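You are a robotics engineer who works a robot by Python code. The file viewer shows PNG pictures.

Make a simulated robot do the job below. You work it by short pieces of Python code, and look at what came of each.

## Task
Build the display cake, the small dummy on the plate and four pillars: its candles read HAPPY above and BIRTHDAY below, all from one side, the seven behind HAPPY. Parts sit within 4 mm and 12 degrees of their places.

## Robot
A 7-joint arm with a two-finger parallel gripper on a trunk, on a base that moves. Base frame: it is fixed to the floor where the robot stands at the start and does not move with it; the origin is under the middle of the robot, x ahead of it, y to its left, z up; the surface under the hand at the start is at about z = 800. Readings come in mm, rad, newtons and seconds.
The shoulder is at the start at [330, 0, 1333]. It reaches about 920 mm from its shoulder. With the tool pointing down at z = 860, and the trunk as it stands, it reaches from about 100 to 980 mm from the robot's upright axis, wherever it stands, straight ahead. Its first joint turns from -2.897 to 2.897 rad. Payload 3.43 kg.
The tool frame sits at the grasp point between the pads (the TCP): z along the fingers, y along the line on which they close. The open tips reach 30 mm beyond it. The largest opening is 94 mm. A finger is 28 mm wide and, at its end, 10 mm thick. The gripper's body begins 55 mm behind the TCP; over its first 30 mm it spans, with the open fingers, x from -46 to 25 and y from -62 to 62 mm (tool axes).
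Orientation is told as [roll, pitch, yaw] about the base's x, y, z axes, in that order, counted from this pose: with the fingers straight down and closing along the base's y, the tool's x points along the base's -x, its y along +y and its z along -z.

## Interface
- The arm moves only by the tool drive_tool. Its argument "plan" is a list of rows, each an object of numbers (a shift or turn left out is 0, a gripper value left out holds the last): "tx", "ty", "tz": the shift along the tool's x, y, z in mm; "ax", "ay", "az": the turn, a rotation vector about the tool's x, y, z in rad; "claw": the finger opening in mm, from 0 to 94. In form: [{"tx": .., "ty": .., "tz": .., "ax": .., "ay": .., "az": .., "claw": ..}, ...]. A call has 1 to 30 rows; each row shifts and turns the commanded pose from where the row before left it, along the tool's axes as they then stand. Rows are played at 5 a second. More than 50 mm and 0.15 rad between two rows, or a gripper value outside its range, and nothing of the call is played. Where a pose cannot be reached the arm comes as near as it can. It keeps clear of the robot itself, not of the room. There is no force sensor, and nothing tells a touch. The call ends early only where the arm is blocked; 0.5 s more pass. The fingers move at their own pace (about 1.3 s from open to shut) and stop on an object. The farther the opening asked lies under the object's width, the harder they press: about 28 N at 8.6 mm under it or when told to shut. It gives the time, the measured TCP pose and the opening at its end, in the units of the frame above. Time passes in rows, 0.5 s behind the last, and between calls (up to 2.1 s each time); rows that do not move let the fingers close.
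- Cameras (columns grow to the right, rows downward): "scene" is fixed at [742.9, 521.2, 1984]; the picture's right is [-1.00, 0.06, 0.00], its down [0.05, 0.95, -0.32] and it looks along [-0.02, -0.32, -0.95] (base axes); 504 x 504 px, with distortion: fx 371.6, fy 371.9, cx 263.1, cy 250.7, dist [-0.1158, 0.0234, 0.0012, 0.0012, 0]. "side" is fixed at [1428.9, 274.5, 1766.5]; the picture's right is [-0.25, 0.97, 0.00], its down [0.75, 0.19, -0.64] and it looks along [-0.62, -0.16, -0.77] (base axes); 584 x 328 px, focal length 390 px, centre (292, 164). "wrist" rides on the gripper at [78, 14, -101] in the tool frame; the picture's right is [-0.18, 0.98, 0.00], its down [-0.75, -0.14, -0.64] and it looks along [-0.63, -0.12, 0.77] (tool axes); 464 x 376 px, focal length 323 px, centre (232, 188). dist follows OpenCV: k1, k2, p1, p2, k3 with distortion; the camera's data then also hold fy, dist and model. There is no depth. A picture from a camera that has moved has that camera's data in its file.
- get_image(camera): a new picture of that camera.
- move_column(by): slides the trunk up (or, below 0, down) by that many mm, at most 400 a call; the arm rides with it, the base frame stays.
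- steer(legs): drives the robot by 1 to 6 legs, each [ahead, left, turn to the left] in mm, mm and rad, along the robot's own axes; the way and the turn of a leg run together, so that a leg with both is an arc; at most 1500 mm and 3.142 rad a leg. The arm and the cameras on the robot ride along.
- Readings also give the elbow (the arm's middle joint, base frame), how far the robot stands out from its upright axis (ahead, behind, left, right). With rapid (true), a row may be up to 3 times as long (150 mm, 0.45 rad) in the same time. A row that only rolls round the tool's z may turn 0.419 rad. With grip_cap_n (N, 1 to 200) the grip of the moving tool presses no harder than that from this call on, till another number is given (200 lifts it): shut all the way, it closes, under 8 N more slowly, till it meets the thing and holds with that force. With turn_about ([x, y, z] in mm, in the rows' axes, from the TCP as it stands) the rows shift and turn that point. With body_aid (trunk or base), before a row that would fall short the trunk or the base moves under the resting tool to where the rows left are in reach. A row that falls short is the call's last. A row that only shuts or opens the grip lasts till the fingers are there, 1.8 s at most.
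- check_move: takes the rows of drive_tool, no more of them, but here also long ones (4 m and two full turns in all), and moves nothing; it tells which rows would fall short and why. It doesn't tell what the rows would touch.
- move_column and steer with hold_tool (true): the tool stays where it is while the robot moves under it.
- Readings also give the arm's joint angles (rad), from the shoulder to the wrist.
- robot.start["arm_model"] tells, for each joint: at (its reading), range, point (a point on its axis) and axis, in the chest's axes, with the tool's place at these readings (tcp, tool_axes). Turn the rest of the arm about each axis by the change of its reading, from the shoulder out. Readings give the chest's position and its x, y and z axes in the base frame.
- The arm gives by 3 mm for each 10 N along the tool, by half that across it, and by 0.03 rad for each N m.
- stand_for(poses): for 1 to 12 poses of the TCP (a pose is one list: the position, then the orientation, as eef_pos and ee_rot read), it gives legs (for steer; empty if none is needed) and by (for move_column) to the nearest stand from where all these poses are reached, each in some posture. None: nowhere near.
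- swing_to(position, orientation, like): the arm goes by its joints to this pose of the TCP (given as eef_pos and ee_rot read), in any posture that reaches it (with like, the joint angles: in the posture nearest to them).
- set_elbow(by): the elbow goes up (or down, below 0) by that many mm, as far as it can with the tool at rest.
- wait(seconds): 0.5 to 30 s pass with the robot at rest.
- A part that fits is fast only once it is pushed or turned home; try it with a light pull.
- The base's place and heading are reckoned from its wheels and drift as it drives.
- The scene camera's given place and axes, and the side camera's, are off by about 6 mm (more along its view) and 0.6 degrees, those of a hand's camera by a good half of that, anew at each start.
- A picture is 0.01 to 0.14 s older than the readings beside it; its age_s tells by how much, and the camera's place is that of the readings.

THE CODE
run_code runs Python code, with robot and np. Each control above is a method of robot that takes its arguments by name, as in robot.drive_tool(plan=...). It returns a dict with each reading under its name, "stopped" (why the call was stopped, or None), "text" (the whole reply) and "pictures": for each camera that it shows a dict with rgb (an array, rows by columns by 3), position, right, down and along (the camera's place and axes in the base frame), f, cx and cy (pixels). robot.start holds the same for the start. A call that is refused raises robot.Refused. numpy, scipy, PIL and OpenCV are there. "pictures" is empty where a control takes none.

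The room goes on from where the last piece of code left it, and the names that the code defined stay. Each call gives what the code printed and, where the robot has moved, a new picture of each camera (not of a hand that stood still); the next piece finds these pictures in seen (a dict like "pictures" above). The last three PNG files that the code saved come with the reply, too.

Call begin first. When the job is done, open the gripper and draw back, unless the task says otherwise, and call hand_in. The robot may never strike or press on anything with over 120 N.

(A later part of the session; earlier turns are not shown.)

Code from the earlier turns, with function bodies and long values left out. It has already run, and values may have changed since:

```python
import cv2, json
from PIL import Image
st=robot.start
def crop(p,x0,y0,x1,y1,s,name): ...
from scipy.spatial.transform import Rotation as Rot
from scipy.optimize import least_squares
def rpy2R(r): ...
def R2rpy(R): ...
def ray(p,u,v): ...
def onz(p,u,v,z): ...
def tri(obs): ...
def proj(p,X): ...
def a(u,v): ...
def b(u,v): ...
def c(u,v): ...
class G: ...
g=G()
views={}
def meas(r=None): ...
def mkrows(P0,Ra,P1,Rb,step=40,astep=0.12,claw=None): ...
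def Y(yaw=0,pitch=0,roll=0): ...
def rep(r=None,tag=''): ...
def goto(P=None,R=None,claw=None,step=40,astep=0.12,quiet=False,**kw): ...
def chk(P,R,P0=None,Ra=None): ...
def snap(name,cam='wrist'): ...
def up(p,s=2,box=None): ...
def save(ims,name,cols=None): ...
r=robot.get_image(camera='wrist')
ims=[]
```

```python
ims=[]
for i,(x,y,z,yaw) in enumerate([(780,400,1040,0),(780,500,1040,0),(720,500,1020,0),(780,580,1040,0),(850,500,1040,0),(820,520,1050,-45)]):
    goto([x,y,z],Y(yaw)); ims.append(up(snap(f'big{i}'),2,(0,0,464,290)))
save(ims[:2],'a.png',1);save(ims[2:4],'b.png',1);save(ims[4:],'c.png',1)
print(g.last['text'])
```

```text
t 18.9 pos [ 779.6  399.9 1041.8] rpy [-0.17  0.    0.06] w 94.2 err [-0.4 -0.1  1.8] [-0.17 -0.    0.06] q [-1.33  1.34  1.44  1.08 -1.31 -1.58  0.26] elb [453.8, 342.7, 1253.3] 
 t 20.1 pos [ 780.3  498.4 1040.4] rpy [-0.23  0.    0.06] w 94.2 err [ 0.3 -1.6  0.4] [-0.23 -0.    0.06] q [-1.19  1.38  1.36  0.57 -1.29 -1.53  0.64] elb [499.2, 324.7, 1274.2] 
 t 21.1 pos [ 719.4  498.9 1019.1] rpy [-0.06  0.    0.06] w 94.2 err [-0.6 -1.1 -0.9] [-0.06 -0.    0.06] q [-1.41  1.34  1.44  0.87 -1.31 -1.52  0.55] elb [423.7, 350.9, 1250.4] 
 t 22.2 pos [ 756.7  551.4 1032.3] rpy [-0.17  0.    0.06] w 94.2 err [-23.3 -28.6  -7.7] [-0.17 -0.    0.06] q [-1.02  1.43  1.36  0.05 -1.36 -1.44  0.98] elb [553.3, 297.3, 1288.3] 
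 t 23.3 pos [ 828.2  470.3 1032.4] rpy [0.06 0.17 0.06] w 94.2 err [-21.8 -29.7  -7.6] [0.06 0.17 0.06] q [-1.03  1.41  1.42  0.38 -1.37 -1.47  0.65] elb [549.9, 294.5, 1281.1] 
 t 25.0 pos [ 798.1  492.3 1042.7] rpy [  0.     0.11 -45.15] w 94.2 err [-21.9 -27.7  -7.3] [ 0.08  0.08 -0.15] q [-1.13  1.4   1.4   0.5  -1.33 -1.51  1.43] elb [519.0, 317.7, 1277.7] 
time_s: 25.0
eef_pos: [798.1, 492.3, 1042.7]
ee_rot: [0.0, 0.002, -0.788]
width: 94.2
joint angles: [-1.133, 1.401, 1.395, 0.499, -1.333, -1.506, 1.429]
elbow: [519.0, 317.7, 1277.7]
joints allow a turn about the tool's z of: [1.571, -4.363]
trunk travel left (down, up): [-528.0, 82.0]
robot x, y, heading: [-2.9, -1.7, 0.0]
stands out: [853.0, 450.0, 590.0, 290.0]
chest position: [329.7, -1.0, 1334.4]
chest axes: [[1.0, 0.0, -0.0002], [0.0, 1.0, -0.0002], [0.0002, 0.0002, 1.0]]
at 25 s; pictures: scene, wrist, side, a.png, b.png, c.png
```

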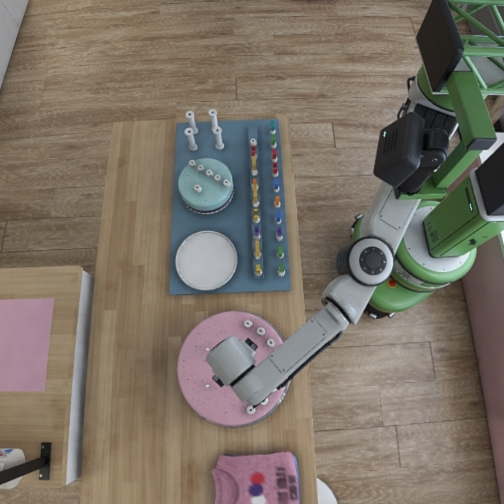

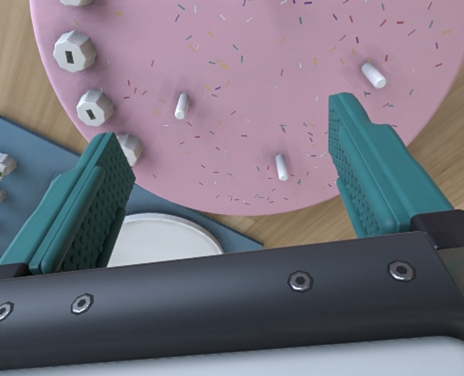

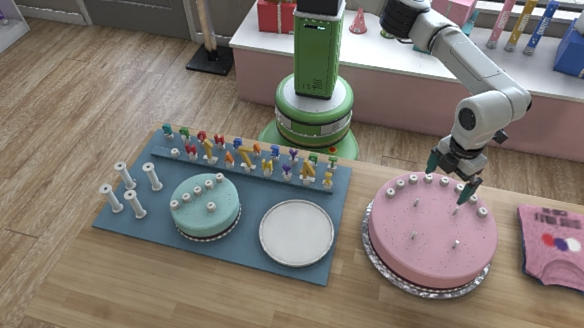

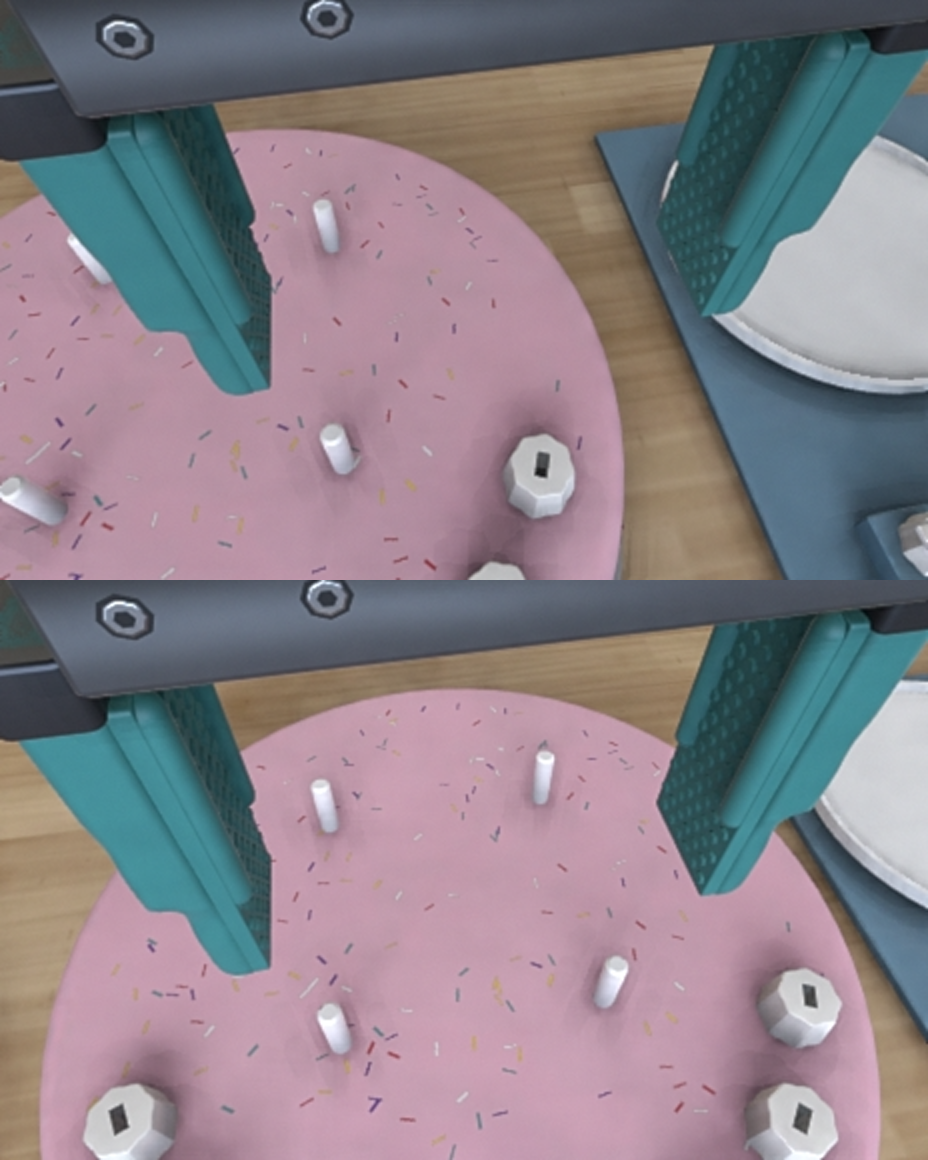

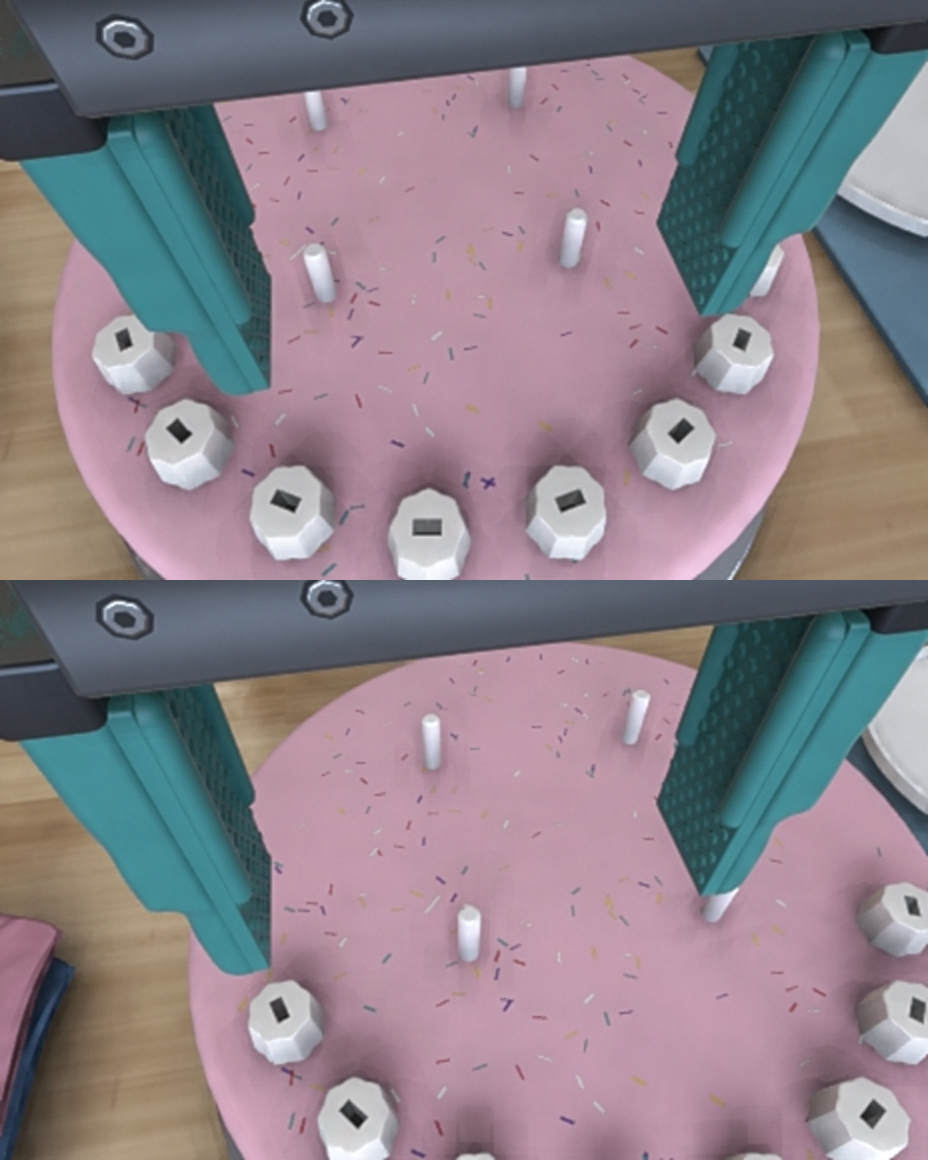

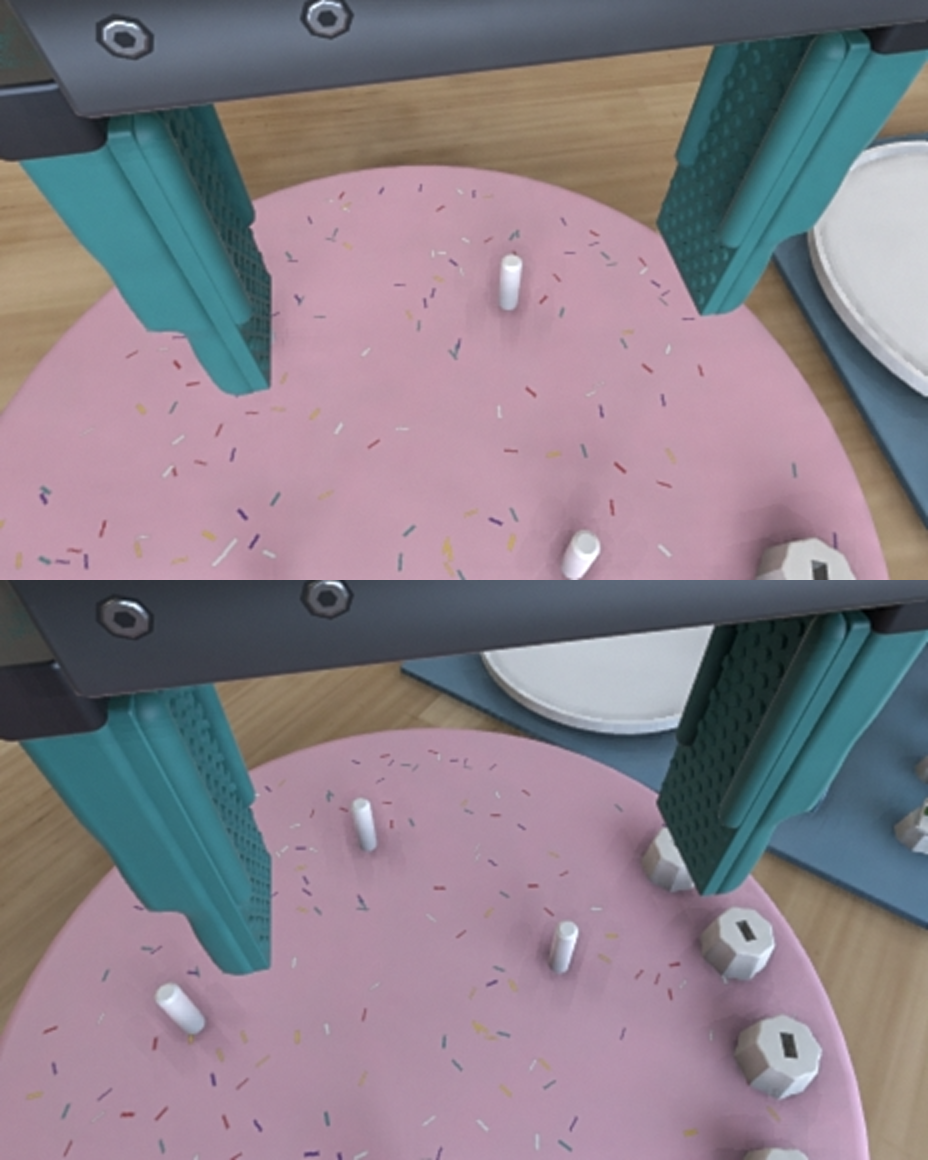

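```python
g.P,g.R=meas(); g.R=Y(-45)
def goto(P=None,R=None,claw=None,step=40,astep=0.12,quiet=False,tol=6,**kw):
    P=g.P.copy() if P is None else np.array(P,float); R=g.R if R is None else R
    rows=mkrows(g.P,g.R,P,R,step,astep,claw)
    for i in range(0,len(rows),30):
        r=robot.drive_tool(plan=rows[i:i+30],**kw); g.last=r
        extra=[l for l in r['text'].split('\n') if l.split(':')[0] not in KNOWN]
        if extra: print('EXTRA',extra)
        if r['stopped']:
            print(r['text']); g.P,g.R=meas(r); raise RuntimeError('stopped')
    g.P=P;g.R=R
    if claw is not None: g.claw=claw
    if not quiet: rep(r)
    if np.linalg.norm(meas(r)[0]-P)>tol:
        print(r['text']); raise RuntimeError('short')
    return r
KNOWN={l.split(':')[0] for l in g.last['text'].split('\n')}
goto([700,250,1080],Y(0))
S2=robot.get_image(camera='scene')['pictures']['scene']
for z in (50,150,250): print(z,onz(S2,352,255,z),onz(S2,385,316,z))
print('table edge',onz(S2,289,116,805),onz(S2,303,290,805),onz(S2,316,480,805))
crop(S2,280,170,504,360,5,'a.png')
D2=robot.get_image(camera='side')['pictures']['side']
crop(D2,220,0,420,200,5,'b.png')
```

```text
t 26.9 pos [ 698.7  249.4 1081. ] rpy [-0.23  0.11 -0.23] w 94.2 err [-1.3 -0.6  1. ] [-0.23  0.12 -0.23] q [-1.51  1.29  1.44  1.79 -1.32 -1.75 -0.24] elb [389.4, 354.8, 1234.9] 
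50 [219.24 -73.69  50.  ] [ 86.98 271.1   50.  ]
150 [246.31 -42.93 150.  ] [120.9  284.04 150.  ]
250 [273.39 -12.17 250.  ] [154.81 296.97 250.  ]
table edge [ 588.84 -418.3   805.  ] [599.05 267.73 805.  ] [608.48 829.19 805.  ]
at 27 s; pictures: scene, wrist, side, a.png, b.png
```

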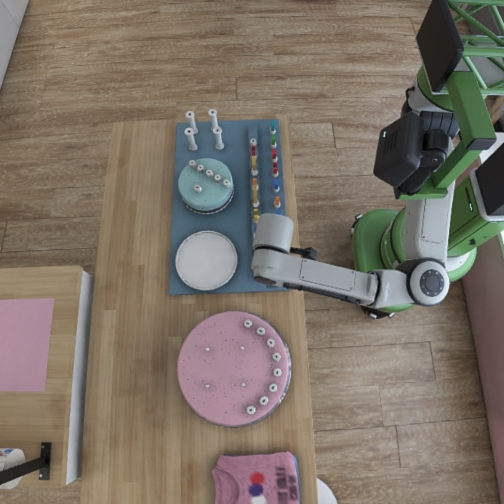

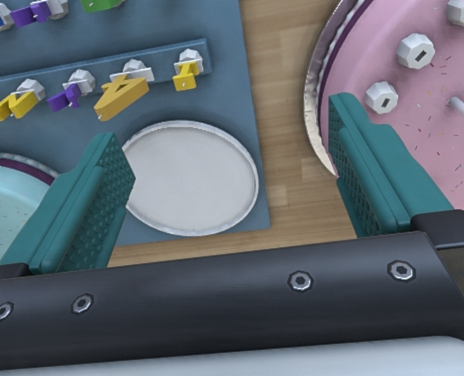

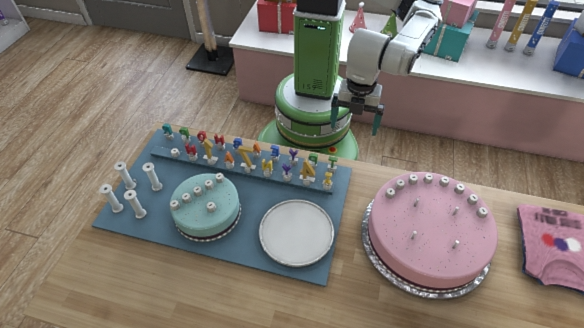

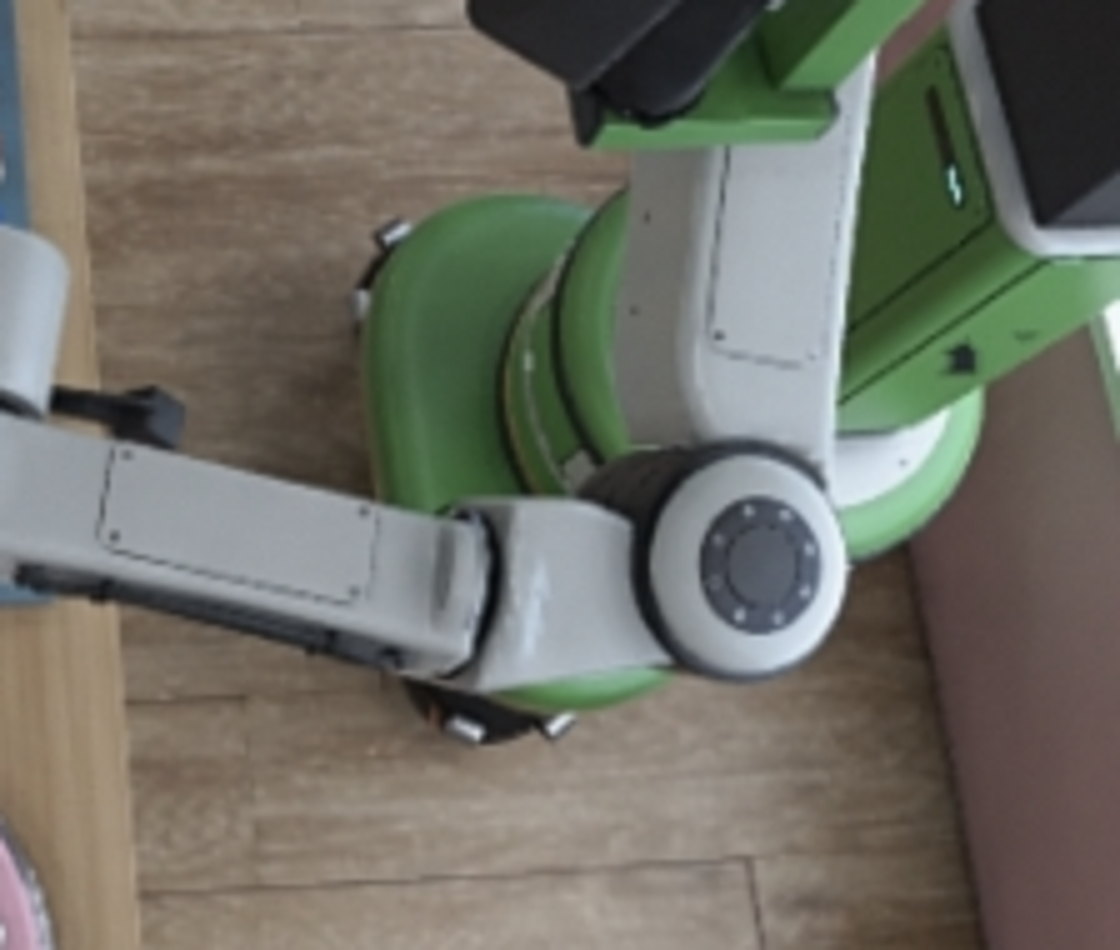

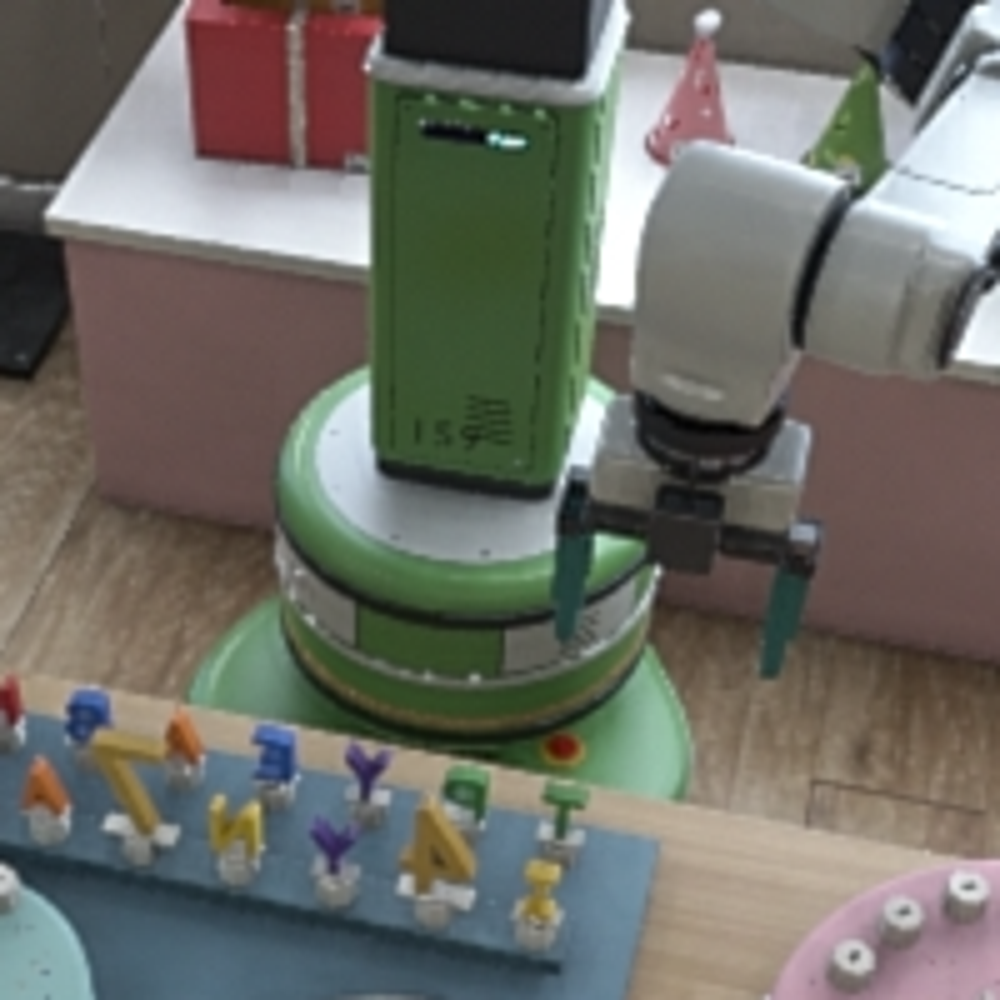

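```python
r=robot.steer(legs=[[140,110,0]]); g.last=r; print(r['text'])
r=robot.wait(seconds=1); g.last=r; print(r['text'])
g.P,g.R=meas()
```

```text
time_s: 28.9
eef_pos: [839.8, 362.1, 1080.9]
ee_rot: [-0.002, 0.002, -0.002]
width: 94.2
joint angles: [-1.506, 1.29, 1.442, 1.787, -1.321, -1.752, -0.237]
elbow: [530.9, 465.4, 1235.9]
trunk travel left (down, up): [-529.0, 81.0]
robot x, y, heading: [141.0, 110.1, 0.004]
stands out: [757.0, 450.0, 426.0, 347.0]
chest position: [471.1, 111.7, 1334.6]
chest axes: [[1.0, 0.001, -0.0003], [-0.001, 1.0, -0.0002], [0.0003, 0.0002, 1.0]]
time_s: 29.9
eef_pos: [839.7, 361.4, 1081.2]
ee_rot: [-0.002, 0.002, -0.002]
width: 94.2
joint angles: [-1.506, 1.29, 1.442, 1.787, -1.321, -1.752, -0.237]
elbow: [527.7, 464.8, 1237.4]
trunk travel left (down, up): [-529.0, 81.0]
robot x, y, heading: [140.5, 109.7, 0.004]
stands out: [757.0, 450.0, 426.0, 347.0]
chest position: [471.0, 110.6, 1332.5]
chest axes: [[1.0, 0.001, -0.0002], [-0.001, 1.0, -0.0001], [0.0002, 0.0001, 1.0]]
at 30 s; pictures: scene, wrist, side
```

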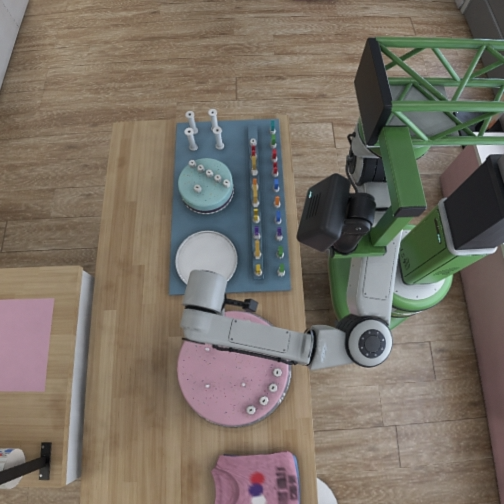

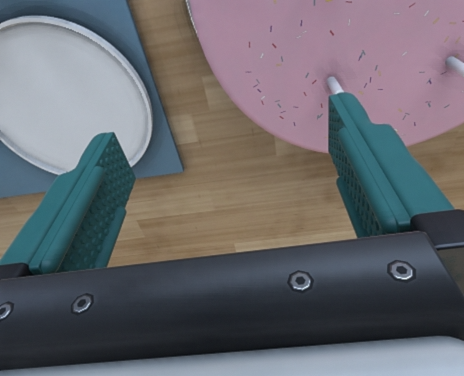

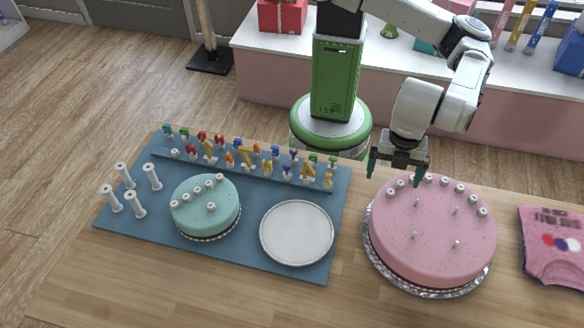

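```python
KNOWN|={'joints allow a turn about the tool\'s z of'}
old=dict(views); views.clear()
def snap(name,cam='wrist'):
    r=robot.get_image(camera=cam); p=dict(r['pictures'][cam]); rr=g.last
    p['P'],p['R']=meas(rr); p['w']=rr['width']; p['Pc']=g.P.copy(); p['Rc']=g.R.copy(); p['q']=rr.get('joint angles')
    views[name]=p; return p
ims=[]
L=[(800,490,1040,0,0,0),(730,490,1020,0,0,0),(760,430,1020,0,0,0),(760,560,1020,0,0,0),(800,470,1030,35,0,0),(800,530,1040,-45,0,0),(780,560,1020,-90,0,0),(850,560,1040,-90,0,0),(780,470,1020,-90,0,0),(830,500,1040,-130,0,0),(800,450,1040,-160,0,0),(800,500,1060,-90,15,0),(800,500,1060,-90,-15,0),(800,540,1060,-90,0,-15),(760,490,1040,0,-20,0),(800,490,1080,0,10,0)]
for i,(x,y,z,yaw,pi,ro) in enumerate(L):
    R=Rot.from_euler('z',yaw,degrees=True).as_matrix()@Y(0,pi,ro)
    goto([x,y,z],R); ims.append(up(snap(f'cal{i}'),1,(0,0,464,290)))
save(ims,'a.png',4)
p=views['cal15']; print(p['position'], p['P']+p['R']@np.array([78,14,-101]))
for k,p in views.items():
    print(k,p['R'].T@(p['position']-p['P']),(p['R'].T@p['along']).round(4).tolist(),p['age_s'])
```

```text
t 31.9 pos [ 800.5  489.7 1040.8] rpy [-0.11  0.11 -0.11] w 94.2 err [ 0.5 -0.3  0.8] [-0.11  0.11 -0.11] q [-1.67  1.27  1.47  1.54 -1.26 -1.66  0.16] elb [472.4, 468.1, 1228.7] 
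 t 33.0 pos [ 730.2  490.1 1021.4] rpy [-0.11  0.   -0.11] w 94.2 err [0.2 0.1 1.4] [-0.11  0.   -0.11] q [-1.87  1.23  1.54  1.7  -1.24 -1.65  0.19] elb [399.9, 459.0, 1213.6] 
 t 33.8 pos [ 758.8  430.9 1019.8] rpy [0.17 0.   0.  ] w 94.2 err [-1.2  0.9 -0.2] [0.17 0.   0.  ] q [-1.79  1.21  1.55  1.81 -1.22 -1.67  0.  ] elb [429.7, 457.1, 1205.5] 
 t 35.1 pos [ 761.   561.4 1021.6] rpy [-0.29  0.11 -0.17] w 94.2 err [1.  1.4 1.6] [-0.29  0.12 -0.17] q [-1.75  1.27  1.48  1.39 -1.26 -1.61  0.38] elb [444.4, 467.7, 1227.1] 
 t 36.7 pos [ 800.2  470.2 1031.5] rpy [ 0.29 -0.23 34.89] w 94.2 err [0.2 0.2 1.5] [ 0.37 -0.02 -0.11] q [-1.67  1.2   1.44  1.61 -1.2  -1.71 -0.49] elb [470.2, 460.4, 1201.5] 
 t 39.7 pos [ 801.   530.5 1039.3] rpy [  0.     0.17 -44.98] w 94.2 err [ 1.   0.5 -0.7] [0.12 0.12 0.02] q [-1.66  1.34  1.52  1.42 -1.33 -1.59  1.04] elb [476.6, 470.6, 1245.9] 
 t 41.6 pos [ 780.2  560.2 1020.5] rpy [  0.06   0.   -89.95] w 94.2 err [0.2 0.2 0.5] [ 0.   -0.06  0.05] q [-1.7   1.35  1.57  1.34 -1.35 -1.52  1.92] elb [460.1, 474.8, 1249.8] 
 t 43.3 pos [ 849.1  560.5 1040.1] rpy [  0.06   0.   -89.9 ] w 94.2 err [-0.9  0.5  0.1] [ 0.   -0.06  0.1 ] q [-1.5   1.38  1.52  1.15 -1.38 -1.53  1.93] elb [527.7, 470.3, 1264.7] 
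 t 44.5 pos [ 778.1  470.4 1018.2] rpy [  0.06   0.   -89.9 ] w 94.2 err [-1.9  0.4 -1.8] [ 0.   -0.06  0.1 ] q [-1.73  1.33  1.62  1.64 -1.32 -1.54  1.65] elb [449.2, 473.8, 1244.6] 
 t 46.2 pos [ 829.8  500.4 1040.5] rpy [  -0.17    0.11 -130.06] w 94.2 err [-0.2  0.4  0.5] [ 0.2   0.06 -0.06] q [-1.59  1.4   1.6   1.43 -1.4  -1.51  2.42] elb [498.2, 476.6, 1269.8] 
 t 47.9 pos [ 800.8  449.7 1039.5] rpy [   0.06    0.06 -160.2 ] w 94.2 err [ 0.8 -0.3 -0.5] [-0.03 -0.07 -0.2 ] q [-1.67  1.4   1.65  1.66 -1.4  -1.51  2.79] elb [473.2, 477.9, 1272.2] 
 t 50.4 pos [ 800.9  500.1 1059.1] rpy [  0.23  15.18 -89.84] w 94.2 err [ 0.9  0.1 -0.9] [ 0.18 -0.22  0.1 ] q [-1.67  1.41  1.57  1.7  -1.15 -1.59  1.55] elb [471.8, 477.7, 1274.1] 
 t 51.8 pos [ 799.8  500.5 1058.6] rpy [  0.34 -15.24 -90.01] w 94.2 err [-0.2  0.5 -1.4] [-0.24 -0.33  0.08] q [-1.65  1.31  1.47  1.33 -1.54 -1.68  1.89] elb [477.9, 470.9, 1238.1] 
 t 53.2 pos [ 802.3  540.6 1060. ] rpy [-14.84   0.23 -89.95] w 94.2 err [2.3 0.6 0. ] [ 0.23 -0.16  0.05] q [-1.51  1.44  1.57  1.23 -1.37 -1.77  1.85] elb [526.6, 473.7, 1287.1] 
 t 56.7 pos [ 761.5  490.8 1039.6] rpy [  0.   -20.23   0.06] w 94.2 err [ 1.5  0.8 -0.4] [ 0.   -0.23  0.06] q [-1.98  1.09  1.42  1.79 -1.22 -1.46  0.28] elb [372.9, 429.6, 1163.8] 
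 t 58.1 pos [ 800.5  490.3 1079.9] rpy [ 0.29 10.03  0.  ] w 94.2 err [ 0.5  0.3 -0.1] [ 0.28  0.03 -0.05] q [-1.58  1.41  1.5   1.47 -1.38 -1.8   0.12] elb [504.4, 476.4, 1270.4] 
[ 742.3  505.6 1192.1] [ 741.29  503.79 1193.01]
cal0 [ 76.43  16.15 -99.98] [-0.6315, -0.1164, 0.7667] 0.037
cal1 [ 77.03  16.15 -98.33] [-0.6308, -0.1181, 0.7668] 0.05
cal2 [  75.2    15.9  -100.25] [-0.6294, -0.1199, 0.7677] 0.03
cal3 [ 77.45  14.97 -99.32] [-0.633, -0.1151, 0.7656] 0.024
cal4 [ 76.49  14.37 -98.84] [-0.6306, -0.1162, 0.7674] 0.051
cal5 [  78.01   14.95 -100.97] [-0.6302, -0.1169, 0.7675] 0.038
cal6 [ 79.59  16.36 -99.48] [-0.6308, -0.118, 0.7669] 0.031
cal7 [ 79.17  16.04 -98.18] [-0.6315, -0.1186, 0.7663] 0.04
cal8 [  78.67   16.24 -101.18] [-0.6304, -0.1177, 0.7674] 0.035
cal9 [ 78.59  14.92 -99.99] [-0.6308, -0.1186, 0.7668] 0.045
cal10 [ 77.59  13.65 -99.31] [-0.6308, -0.1175, 0.7671] 0.021
cal11 [ 79.23  14.24 -99.99] [-0.6328, -0.1201, 0.765] 0.027
cal12 [  79.19   14.29 -101.09] [-0.6298, -0.1183, 0.7678] 0.022
cal13 [ 78.74  14.34 -99.58] [-0.6321, -0.1186, 0.7657] 0.033
cal14 [ 78.32  15.41 -99.19] [-0.6311, -0.1171, 0.7668] 0.052
cal15 [  76.85   15.8  -100.28] [-0.631, -0.1179, 0.7668] 0.029
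at 58 s; pictures: scene, wrist, side, a.png
```

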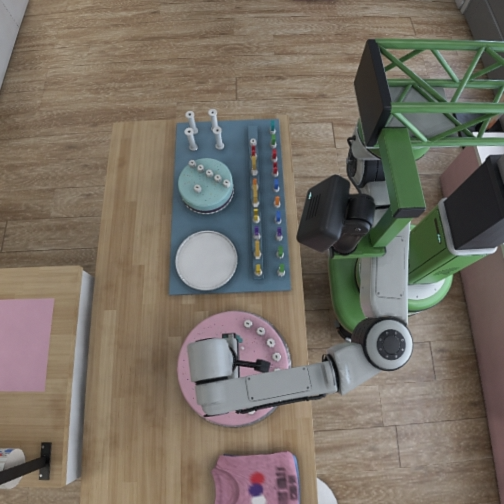

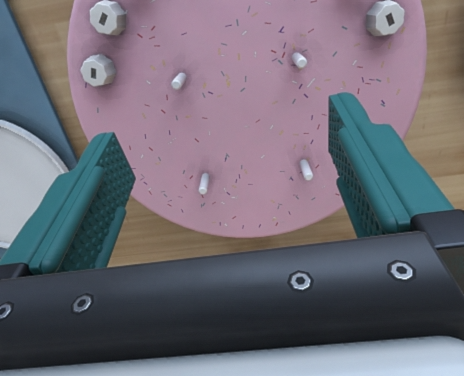

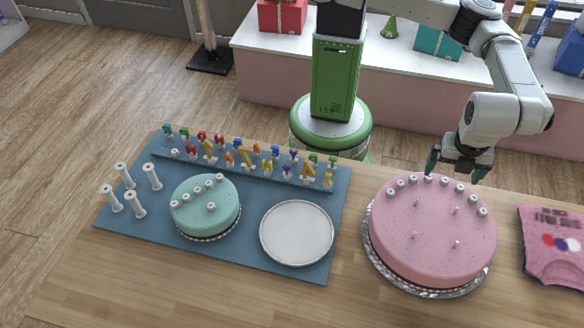

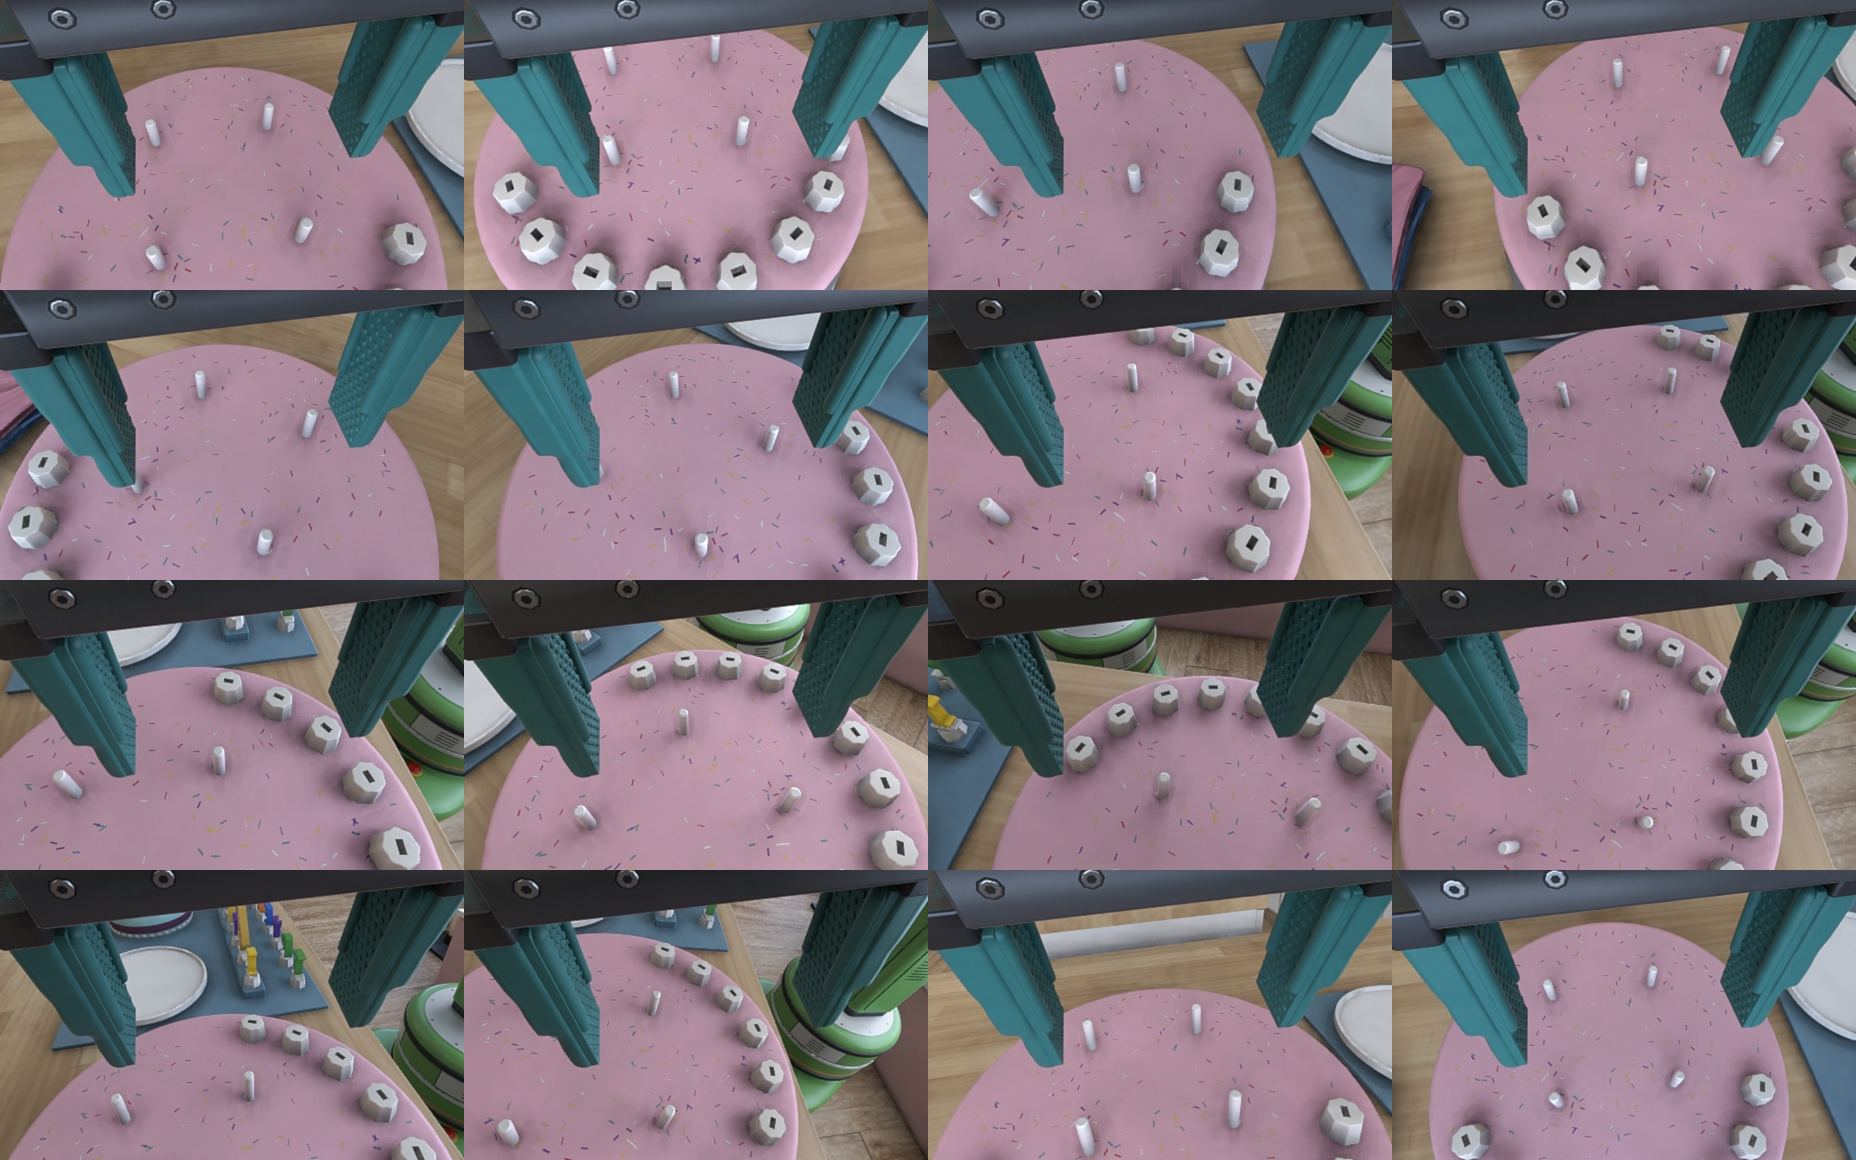

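```python
from scipy import ndimage as ndi
from scipy.spatial import cKDTree
cal=[views[f'cal{i}'] for i in range(16)]
tc0=np.mean([p['Rc'].T@(p['position']-p['Pc']) for p in cal],0)
Rs=[p['Rc'].T@np.stack([p['right'],p['down'],p['along']],1) for p in cal]
Rc0=Rot.from_matrix(np.array(Rs)).mean().as_matrix()
print(tc0,np.std([p['Rc'].T@(p['position']-p['Pc']) for p in cal],0),Rc0)
print('std cam-cmd world',np.std([p['position']-p['Pc']-p['Rc']@tc0 for p in cal],0),'std eef-cmd',np.std([p['P']-p['Pc'] for p in cal],0),np.mean([p['P']-p['Pc'] for p in cal],0))
F=cal[0]['f']
gm=np.ones((376,464),np.uint8)
for poly in ([(0,255),(50,178),(92,128),(116,128),(140,175),(112,262),(355,232),(324,180),(324,88),(352,88),(398,120),(464,200),(464,376),(0,376)],):
    cv2.fillPoly(gm,[np.array(poly)],0)
gm=cv2.erode(gm,np.ones((5,5),np.uint8))
def cam(P,R,tc=None,Rc=None,f=None):
    tc=g.tc if tc is None else tc; Rc=g.Rc if Rc is None else Rc
    M=R@Rc
    return dict(position=P+R@tc,right=M[:,0],down=M[:,1],along=M[:,2],f=f or g.f,cx=g.cx,cy=g.cy)
g.tc=tc0;g.Rc=Rc0;g.f=F;g.cx=231.5;g.cy=187.5
def ortho(rgb,c,z,x0,x1,y0,y1,res=0.5,mask=None):
    # rows: x descending ; cols: y descending (robot's view)
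    xs=np.arange(x1,x0,-res);ys=np.arange(y1,y0,-res)
    X,Yy=np.meshgrid(xs,ys,indexing='ij')
    uv=proj(c,np.stack([X.ravel(),Yy.ravel(),np.full(X.size,z)],1)).reshape(*X.shape,2).astype(np.float32)
    im=cv2.remap(rgb,uv[...,0],uv[...,1],cv2.INTER_CUBIC)
    if mask is None: return im
    return im,cv2.remap(mask,uv[...,0],uv[...,1],cv2.INTER_NEAREST)
def sprinkles(rgb):
    f=rgb.astype(np.float32); med=cv2.medianBlur(rgb,11).astype(np.float32)
    pink=(med[...,0]>med[...,1]+15)&(med[...,2]>med[...,1]+5)&(med[...,0]>110)&(gm>0)
    pink=cv2.erode(pink.astype(np.uint8),np.ones((9,9),np.uint8))>0
    d=np.abs((f-med)@np.array([.3,.5,.2]))
    d=cv2.GaussianBlur(d,(0,0),0.6)
    lab,n=ndi.label(d>7); out=[]
    for i,s in enumerate(ndi.find_objects(lab)):
        m=lab[s]==i+1
        if m.sum()<4 or m.sum()>45 or not pink[s][m].all() or d[s][m].max()<13: continue
        w=(d[s]-6)*m; yy,xx=np.mgrid[s]
        out.append([(w*xx).sum()/w.sum(),(w*yy).sum()/w.sum()])
    return np.array(out)
pts=[sprinkles(p['rgb']) for p in cal]; print([len(q) for q in pts])
def onzs(c,uv,z):
    d=np.outer((uv[:,0]-c['cx'])/c['f'],c['right'])+np.outer((uv[:,1]-c['cy'])/c['f'],c['down'])+c['along']
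    return c['position']+d*((z-c['position'][2])/d[:,2])[:,None]
def align(A,B,rng=9):
    d=(B[None,:,:2]-A[:,None,:2]).reshape(-1,2); d=d[np.abs(d).max(1)<rng]
    t=cKDTree(d); n=np.array([len(x) for x in t.query_ball_point(d,0.9)]); k=n.argmax()
    return d[t.query_ball_point(d[k],0.9)].mean(0),n[k]
for z in range(885,915,3):
    W=[onzs(cam(p['Pc'],p['Rc']),q,z) for p,q in zip(cal,pts)]
    print(z,sum(align(W[i],W[0])[1] for i in range(1,16)),np.array([align(W[i],W[0])[0] for i in (1,6,9,10,15)]).ravel())
```

```text
[ 77.89  15.44 -99.84] [1.44 1.06 0.85] [[-0.18 -0.75 -0.63]
 [ 0.98 -0.14 -0.12]
 [-0.   -0.64  0.77]]
std cam-cmd world [1.18 0.7  0.82] std eef-cmd [1.01 0.41 0.96] [0.29 0.39 0.02]
[76, 66, 64, 78, 81, 82, 65, 86, 44, 66, 53, 75, 41, 58, 66, 86]
885 530 [-4.81 -0.06  5.85  3.8  -1.34  1.98  7.47 -8.41 -0.1   1.08]
888 578 [-3.75 -0.11  4.9   2.05  7.59 -3.08  5.55 -7.8  -0.57  1.14]
891 587 [-2.68 -0.15  3.91  0.4   5.47 -3.57  3.62 -7.19 -1.03  1.19]
894 596 [-1.62 -0.2   3.04 -1.35  3.36 -4.06  1.69 -6.58 -1.49  1.25]
897 595 [-0.56 -0.24  2.14 -3.12  1.25 -4.56 -0.24 -5.97 -1.95  1.3 ]
900 592 [ 0.51 -0.28  1.24 -4.89 -0.86 -5.05 -2.17 -5.36 -2.43  1.36]
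903 582 [ 1.57 -0.33  0.34 -6.66 -2.98 -5.54 -4.1  -4.76 -2.89  1.44]
906 555 [ 2.63 -0.37 -0.57 -8.43 -5.09 -6.03 -6.03 -4.15 -3.39  1.59]
909 502 [ 3.7  -0.42  2.75 -5.6  -7.16 -6.55 -7.96 -3.54 -3.94  1.68]
912 386 [ 4.76 -0.46  1.77 -7.33 -8.71 -7.01 -8.68 -1.92 -4.78  2.24]
at 58 s; pictures: none, as the robot has not moved
```

```python
from scipy.sparse import lil_matrix
z0=898.
W=[onzs(cam(p['Pc'],p['Rc']),q,z0) for p,q in zip(cal,pts)]
def rigid(A,B):
    ca,cb=A.mean(0),B.mean(0);H=(A-ca).T@(B-cb);th=np.arctan2(H[0,1]-H[1,0],H[0,0]+H[1,1])
    return th,ca,cb
M=W[0][:,:2].copy(); tracks=[[(0,j)] for j in range(len(M))]
for i in [15,5,4,7,6,2,3,1,13,11,9,14,8,10,12]:
    A=W[i][:,:2]+align(W[i],M)[0]
    for thr in (1.8,1.3,1.0):
        d,k=cKDTree(M).query(A); ok=d<thr
        H,_=cv2.findHomography(W[i][ok,:2],M[k[ok]],0)
        A=cv2.perspectiveTransform(W[i][None,:,:2],H)[0]
    d,k=cKDTree(M).query(A)
    for j in range(len(A)):
        if d[j]<0.8: tracks[k[j]].append((i,j))
        elif d[j]>2: tracks.append([(i,j)]); M=np.vstack([M,A[j]])
    print(i,(d<.8).sum(),end='; ')
keep=[k for k,t in enumerate(tracks) if len(t)>=3]
obs=np.array([(n,i,*pts[i][j]) for n,k in enumerate(keep) for i,j in tracks[k]]); X0=M[keep]
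print(len(keep),len(obs))
pi_=obs[:,0].astype(int);vi=obs[:,1].astype(int)
def unpack(x): return x[:3],Rc0@Rot.from_rotvec(x[3:6]).as_matrix(),x[6],x[7],x[8:10],x[10:10+96].reshape(16,6),x[106:].reshape(-1,2)
def res(x,sp=0.7,sr=0.002,fixf=True):
    tc,Rc,f,z,tilt,dv,X=unpack(x)
    X3=np.c_[X,z+(X-[847,494])@tilt]
    r=np.zeros((len(obs),2))
    for i,p in enumerate(cal):
        c=cam(p['Pc']+dv[i,:3],Rot.from_rotvec(dv[i,3:]).as_matrix()@p['R'],tc,Rc,f)
        m=vi==i; r[m]=proj(c,X3[pi_[m]])-obs[m,2:]
    return np.r_[r.ravel()/0.25,(dv[:,:3]/sp).ravel(),(dv[:,3:]/sr).ravel(),(f-F)/(0.01 if fixf else 5),tilt/0.003]
x0=np.r_[tc0,0,0,0,F,z0,0,0,np.zeros(96),X0.ravel()]
sol=least_squares(res,x0,loss='soft_l1',x_scale='jac',max_nfev=30)
tc,Rc,f,z,tilt,dv,X=unpack(sol.x)
print('tc',tc,'drot deg',np.degrees(sol.x[3:6]),f,z,tilt*1000,'rms px',np.sqrt(np.mean(sol.fun[:2*len(obs)]**2))*.25,np.median(np.abs(sol.fun[:2*len(obs)]))*.25)
for i,p in enumerate(cal):
    print(i,'true-cmd',dv[i,:3],'eef-cmd',p['P']-p['Pc'],'cam-cmd',p['position']-p['Pc']-p['R']@tc0,'drot',np.degrees(dv[i,3:]),'rot meas-cmd',np.degrees(Rot.from_matrix(p['R']@p['Rc'].T).as_rotvec()))
```

```text
15 68; 5 56; 4 72; 7 77; 6 62; 2 58; 3 74; 1 61; 13 55; 11 73; 9 63; 14 64; 8 43; 10 50; 12 40; 123 1033
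tc [ 77.83  15.75 -99.73] drot deg [-0.    0.02 -0.11] 322.7996531633152 898.0875708680677 [ 1.61 -0.29] rms px 0.12797149559176643 0.05402189002177238
0 true-cmd [-0.03  0.24  0.5 ] eef-cmd [ 0.5 -0.3  0.8] cam-cmd [1.96 0.4  0.94] drot [ 0.01 -0.06  0.  ] rot meas-cmd [-0.11  0.11 -0.11]
1 true-cmd [-0.75  0.21  0.69] eef-cmd [0.2 0.1 1.4] cam-cmd [ 1.06  0.8  -0.11] drot [-0.04 -0.02 -0.04] rot meas-cmd [-0.11  0.   -0.11]
2 true-cmd [-0.78 -0.2   0.34] eef-cmd [-1.2  0.9 -0.2] cam-cmd [1.49 1.36 0.22] drot [-0.17  0.06 -0.07] rot meas-cmd [0.17 0.   0.  ]
3 true-cmd [-0.05  0.55  1.09] eef-cmd [1.  1.4 1.6] cam-cmd [1.45 0.93 1.09] drot [-0.03 -0.02  0.  ] rot meas-cmd [-0.29  0.12 -0.17]
4 true-cmd [-1.97 -0.22  0.97] eef-cmd [0.2 0.2 1.5] cam-cmd [1.96 0.13 0.5 ] drot [-0.12  0.08  0.04] rot meas-cmd [ 0.37 -0.02 -0.11]
5 true-cmd [ 1.19 -1.75 -0.16] eef-cmd [ 1.   0.5 -0.7] cam-cmd [0.57 0.23 0.43] drot [-0.12 -0.04  0.08] rot meas-cmd [0.12 0.12 0.02]
6 true-cmd [ 1.51 -3.92 -0.11] eef-cmd [0.2 0.2 0.5] cam-cmd [1.12 1.89 0.15] drot [ 0.03  0.05 -0.02] rot meas-cmd [ 0.   -0.06  0.05]
7 true-cmd [ 0.04 -2.46 -1.05] eef-cmd [-0.9  0.5  0.1] cam-cmd [-0.3   1.78 -1.55] drot [-0.04  0.09  0.07] rot meas-cmd [ 0.   -0.06  0.1 ]
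8 true-cmd [ 0.19 -3.04 -1.22] eef-cmd [-1.9  0.4 -1.8] cam-cmd [-1.1   1.18 -0.45] drot [0.04 0.05 0.1 ] rot meas-cmd [ 0.   -0.06  0.1 ]
9 true-cmd [ 0.21 -5.14 -0.33] eef-cmd [-0.2  0.4  0.5] cam-cmd [-0.15  1.27  0.65] drot [-0.   -0.09  0.06] rot meas-cmd [ 0.2   0.06 -0.06]
10 true-cmd [-1.44 -4.97 -0.5 ] eef-cmd [ 0.8 -0.3 -0.5] cam-cmd [-0.09  1.28 -1.03] drot [-0.1  -0.07  0.19] rot meas-cmd [-0.03 -0.07 -0.2 ]
11 true-cmd [ 0.58 -3.65 -0.59] eef-cmd [ 0.9  0.1 -0.9] cam-cmd [-0.3   1.35 -0.41] drot [ 0.   -0.03  0.1 ] rot meas-cmd [ 0.18 -0.22  0.1 ]
12 true-cmd [ 0.3  -2.21 -0.76] eef-cmd [-0.2  0.5 -1.4] cam-cmd [-1.36  2.08 -0.54] drot [-0.13 -0.02  0.02] rot meas-cmd [-0.24 -0.33  0.08]
13 true-cmd [ 0.66 -2.67 -1.51] eef-cmd [2.3 0.6 0. ] cam-cmd [1.17 1.45 0.04] drot [-0.18 -0.03  0.04] rot meas-cmd [ 0.23 -0.16  0.05]
14 true-cmd [-0.26  0.69 -0.3 ] eef-cmd [ 1.5  0.8 -0.4] cam-cmd [ 1.32  0.77 -1.15] drot [-0.11  0.01 -0.02] rot meas-cmd [ 0.   -0.23  0.06]
15 true-cmd [-1.17  0.2  -0.37] eef-cmd [ 0.5  0.3 -0.1] cam-cmd [1.61 0.66 0.15] drot [-0.05  0.16  0.09] rot meas-cmd [ 0.28  0.03 -0.05]
at 58 s; pictures: none, as the robot has not moved
```

```python
def gn(fun,x,it=8,nrob=None,c=2.0,eps=1e-5):
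    x=x.copy()
    for k in range(it):
        r=fun(x); J=np.stack([(fun(x+eps*e)-r)/eps for e in np.eye(len(x))],1)
        w=np.ones(len(r))
        if nrob and k>1: w[:nrob]=1/np.sqrt(1+(r[:nrob]/c)**2)
        dx=np.linalg.lstsq(J*w[:,None],-r*w,rcond=None)[0]; x+=dx
    Jw=J*w[:,None]
    return x,fun(x),np.sqrt(np.diag(np.linalg.pinv(Jw.T@Jw)))
for fixf in (False,True):
    x,r,sd=gn(lambda x:res(x,0.6,0.0012,fixf),sol.x,6,2*len(obs),1.0)
    tc,Rc,f,z,tilt,dv,X=unpack(x)
    print('tc',tc,sd[:3],'drot deg',np.degrees(x[3:6]),np.degrees(sd[3:6]),f,sd[6],z,sd[7],tilt*1000,'med px',np.median(np.abs(r[:2*len(obs)]))*.25)
for i,p in enumerate(cal):
    print(i,'true-cmd',dv[i,:3],'eef-cmd',p['P']-p['Pc'],'cam-cmd',p['position']-p['Pc']-p['R']@tc0,'drot',np.degrees(dv[i,3:]),'rot meas-cmd',np.degrees(Rot.from_matrix(p['R']@p['Rc'].T).as_rotvec()))
```

```text
tc [  77.18   18.73 -100.03] [0.46 0.34 1.12] drot deg [ 0.   -0.05 -0.26] [0.03 0.09 0.1 ] 323.2297282362915 0.33480983422748417 897.9587749653924 1.1368465178465126 [ 0.52 -1.24] med px 0.043882274664497345
tc [ 76.99  18.68 -99.9 ] [0.43 0.33 1.12] drot deg [ 0.01 -0.05 -0.26] [0.03 0.09 0.1 ] 322.80033450916756 0.009995542679144428 897.9695286719189 1.136651879260831 [ 0.43 -0.81] med px 0.04329186141129071
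0 true-cmd [0.69 0.21 0.53] eef-cmd [ 0.5 -0.3  0.8] cam-cmd [1.96 0.4  0.94] drot [ 0.06 -0.06 -0.03] rot meas-cmd [-0.11  0.11 -0.11]
1 true-cmd [-0.19 -0.03  0.82] eef-cmd [0.2 0.1 1.4] cam-cmd [ 1.06  0.8  -0.11] drot [ 0.05 -0.03 -0.06] rot meas-cmd [-0.11  0.   -0.11]
2 true-cmd [-0.15 -0.6   0.37] eef-cmd [-1.2  0.9 -0.2] cam-cmd [1.49 1.36 0.22] drot [-0.03  0.02 -0.09] rot meas-cmd [0.17 0.   0.  ]
3 true-cmd [0.46 0.46 1.16] eef-cmd [1.  1.4 1.6] cam-cmd [1.45 0.93 1.09] drot [ 0.05 -0.04 -0.01] rot meas-cmd [-0.29  0.12 -0.17]
4 true-cmd [ 0.16 -0.37  0.93] eef-cmd [0.2 0.2 1.5] cam-cmd [1.96 0.13 0.5 ] drot [-0.04  0.04 -0.01] rot meas-cmd [ 0.37 -0.02 -0.11]
5 true-cmd [ 0.47 -0.66  0.23] eef-cmd [ 1.   0.5 -0.7] cam-cmd [0.57 0.23 0.43] drot [ 0.01 -0.01  0.04] rot meas-cmd [0.12 0.12 0.02]
6 true-cmd [ 0.46 -0.42  0.13] eef-cmd [0.2 0.2 0.5] cam-cmd [1.12 1.89 0.15] drot [-0.03  0.02 -0.06] rot meas-cmd [ 0.   -0.06  0.05]
7 true-cmd [-0.88  0.84 -0.75] eef-cmd [-0.9  0.5  0.1] cam-cmd [-0.3   1.78 -1.55] drot [0.01 0.04 0.03] rot meas-cmd [ 0.   -0.06  0.1 ]
8 true-cmd [-0.72  0.23 -0.88] eef-cmd [-1.9  0.4 -1.8] cam-cmd [-1.1   1.18 -0.45] drot [0.02 0.06 0.06] rot meas-cmd [ 0.   -0.06  0.1 ]
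9 true-cmd [ 0.5  -0.46 -0.2 ] eef-cmd [-0.2  0.4  0.5] cam-cmd [-0.15  1.27  0.65] drot [-0.05 -0.08  0.01] rot meas-cmd [ 0.2   0.06 -0.06]
10 true-cmd [ 0.01 -0.46 -0.78] eef-cmd [ 0.8 -0.3 -0.5] cam-cmd [-0.09  1.28 -1.03] drot [ 0.01 -0.02  0.1 ] rot meas-cmd [-0.03 -0.07 -0.2 ]
11 true-cmd [-0.1  -0.26 -0.08] eef-cmd [ 0.9  0.1 -0.9] cam-cmd [-0.3   1.35 -0.41] drot [-0.07  0.03  0.03] rot meas-cmd [ 0.18 -0.22  0.1 ]
12 true-cmd [-0.4   0.55 -0.42] eef-cmd [-0.2  0.5 -1.4] cam-cmd [-1.36  2.08 -0.54] drot [ 0.06 -0.02 -0.02] rot meas-cmd [-0.24 -0.33  0.08]
13 true-cmd [ 0.11  0.12 -0.25] eef-cmd [2.3 0.6 0. ] cam-cmd [1.17 1.45 0.04] drot [ 0.    0.01 -0.02] rot meas-cmd [ 0.23 -0.16  0.05]
14 true-cmd [ 0.46  0.61 -0.53] eef-cmd [ 1.5  0.8 -0.4] cam-cmd [ 1.32  0.77 -1.15] drot [-0.03 -0.   -0.02] rot meas-cmd [ 0.   -0.23  0.06]
15 true-cmd [-0.88  0.24 -0.29] eef-cmd [ 0.5  0.3 -0.1] cam-cmd [1.61 0.66 0.15] drot [-0.02  0.02  0.04] rot meas-cmd [ 0.28  0.03 -0.05]
at 58 s; pictures: none, as the robot has not moved
```

```python
g.tc=tc;g.Rc=Rc;g.f=F
zc=z; cake_tilt=tilt; SPR=np.c_[X,z+(X-[847,494])@tilt]
for i,p in enumerate(cal):
    p['c']=cam(p['Pc']+dv[i,:3],Rot.from_rotvec(dv[i,3:]).as_matrix()@p['R'])
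def stack(vs,z,x0,x1,y0,y1,res=0.5):
    ims=[];ms=[]
    for p in vs:
        im,m=ortho(p['rgb'],p['c'],z,x0,x1,y0,y1,res,p.get('gm',gm)); ims.append(im.astype(np.float32)); ms.append(m>0)
    return np.array(ims),np.array(ms)
def avg(vs,*a,**k):
    ims,ms=stack(vs,*a,**k); n=ms.sum(0)
    return ((ims*ms[...,None]).sum(0)/np.maximum(n,1)[...,None]).clip(0,255).astype(np.uint8)
outs=[avg(cal,z,690,910,340,650,0.5) for z in (912,916,920,924)]
save(outs,'a.png',2)
```

```text
at 58 s; pictures: a.png
```

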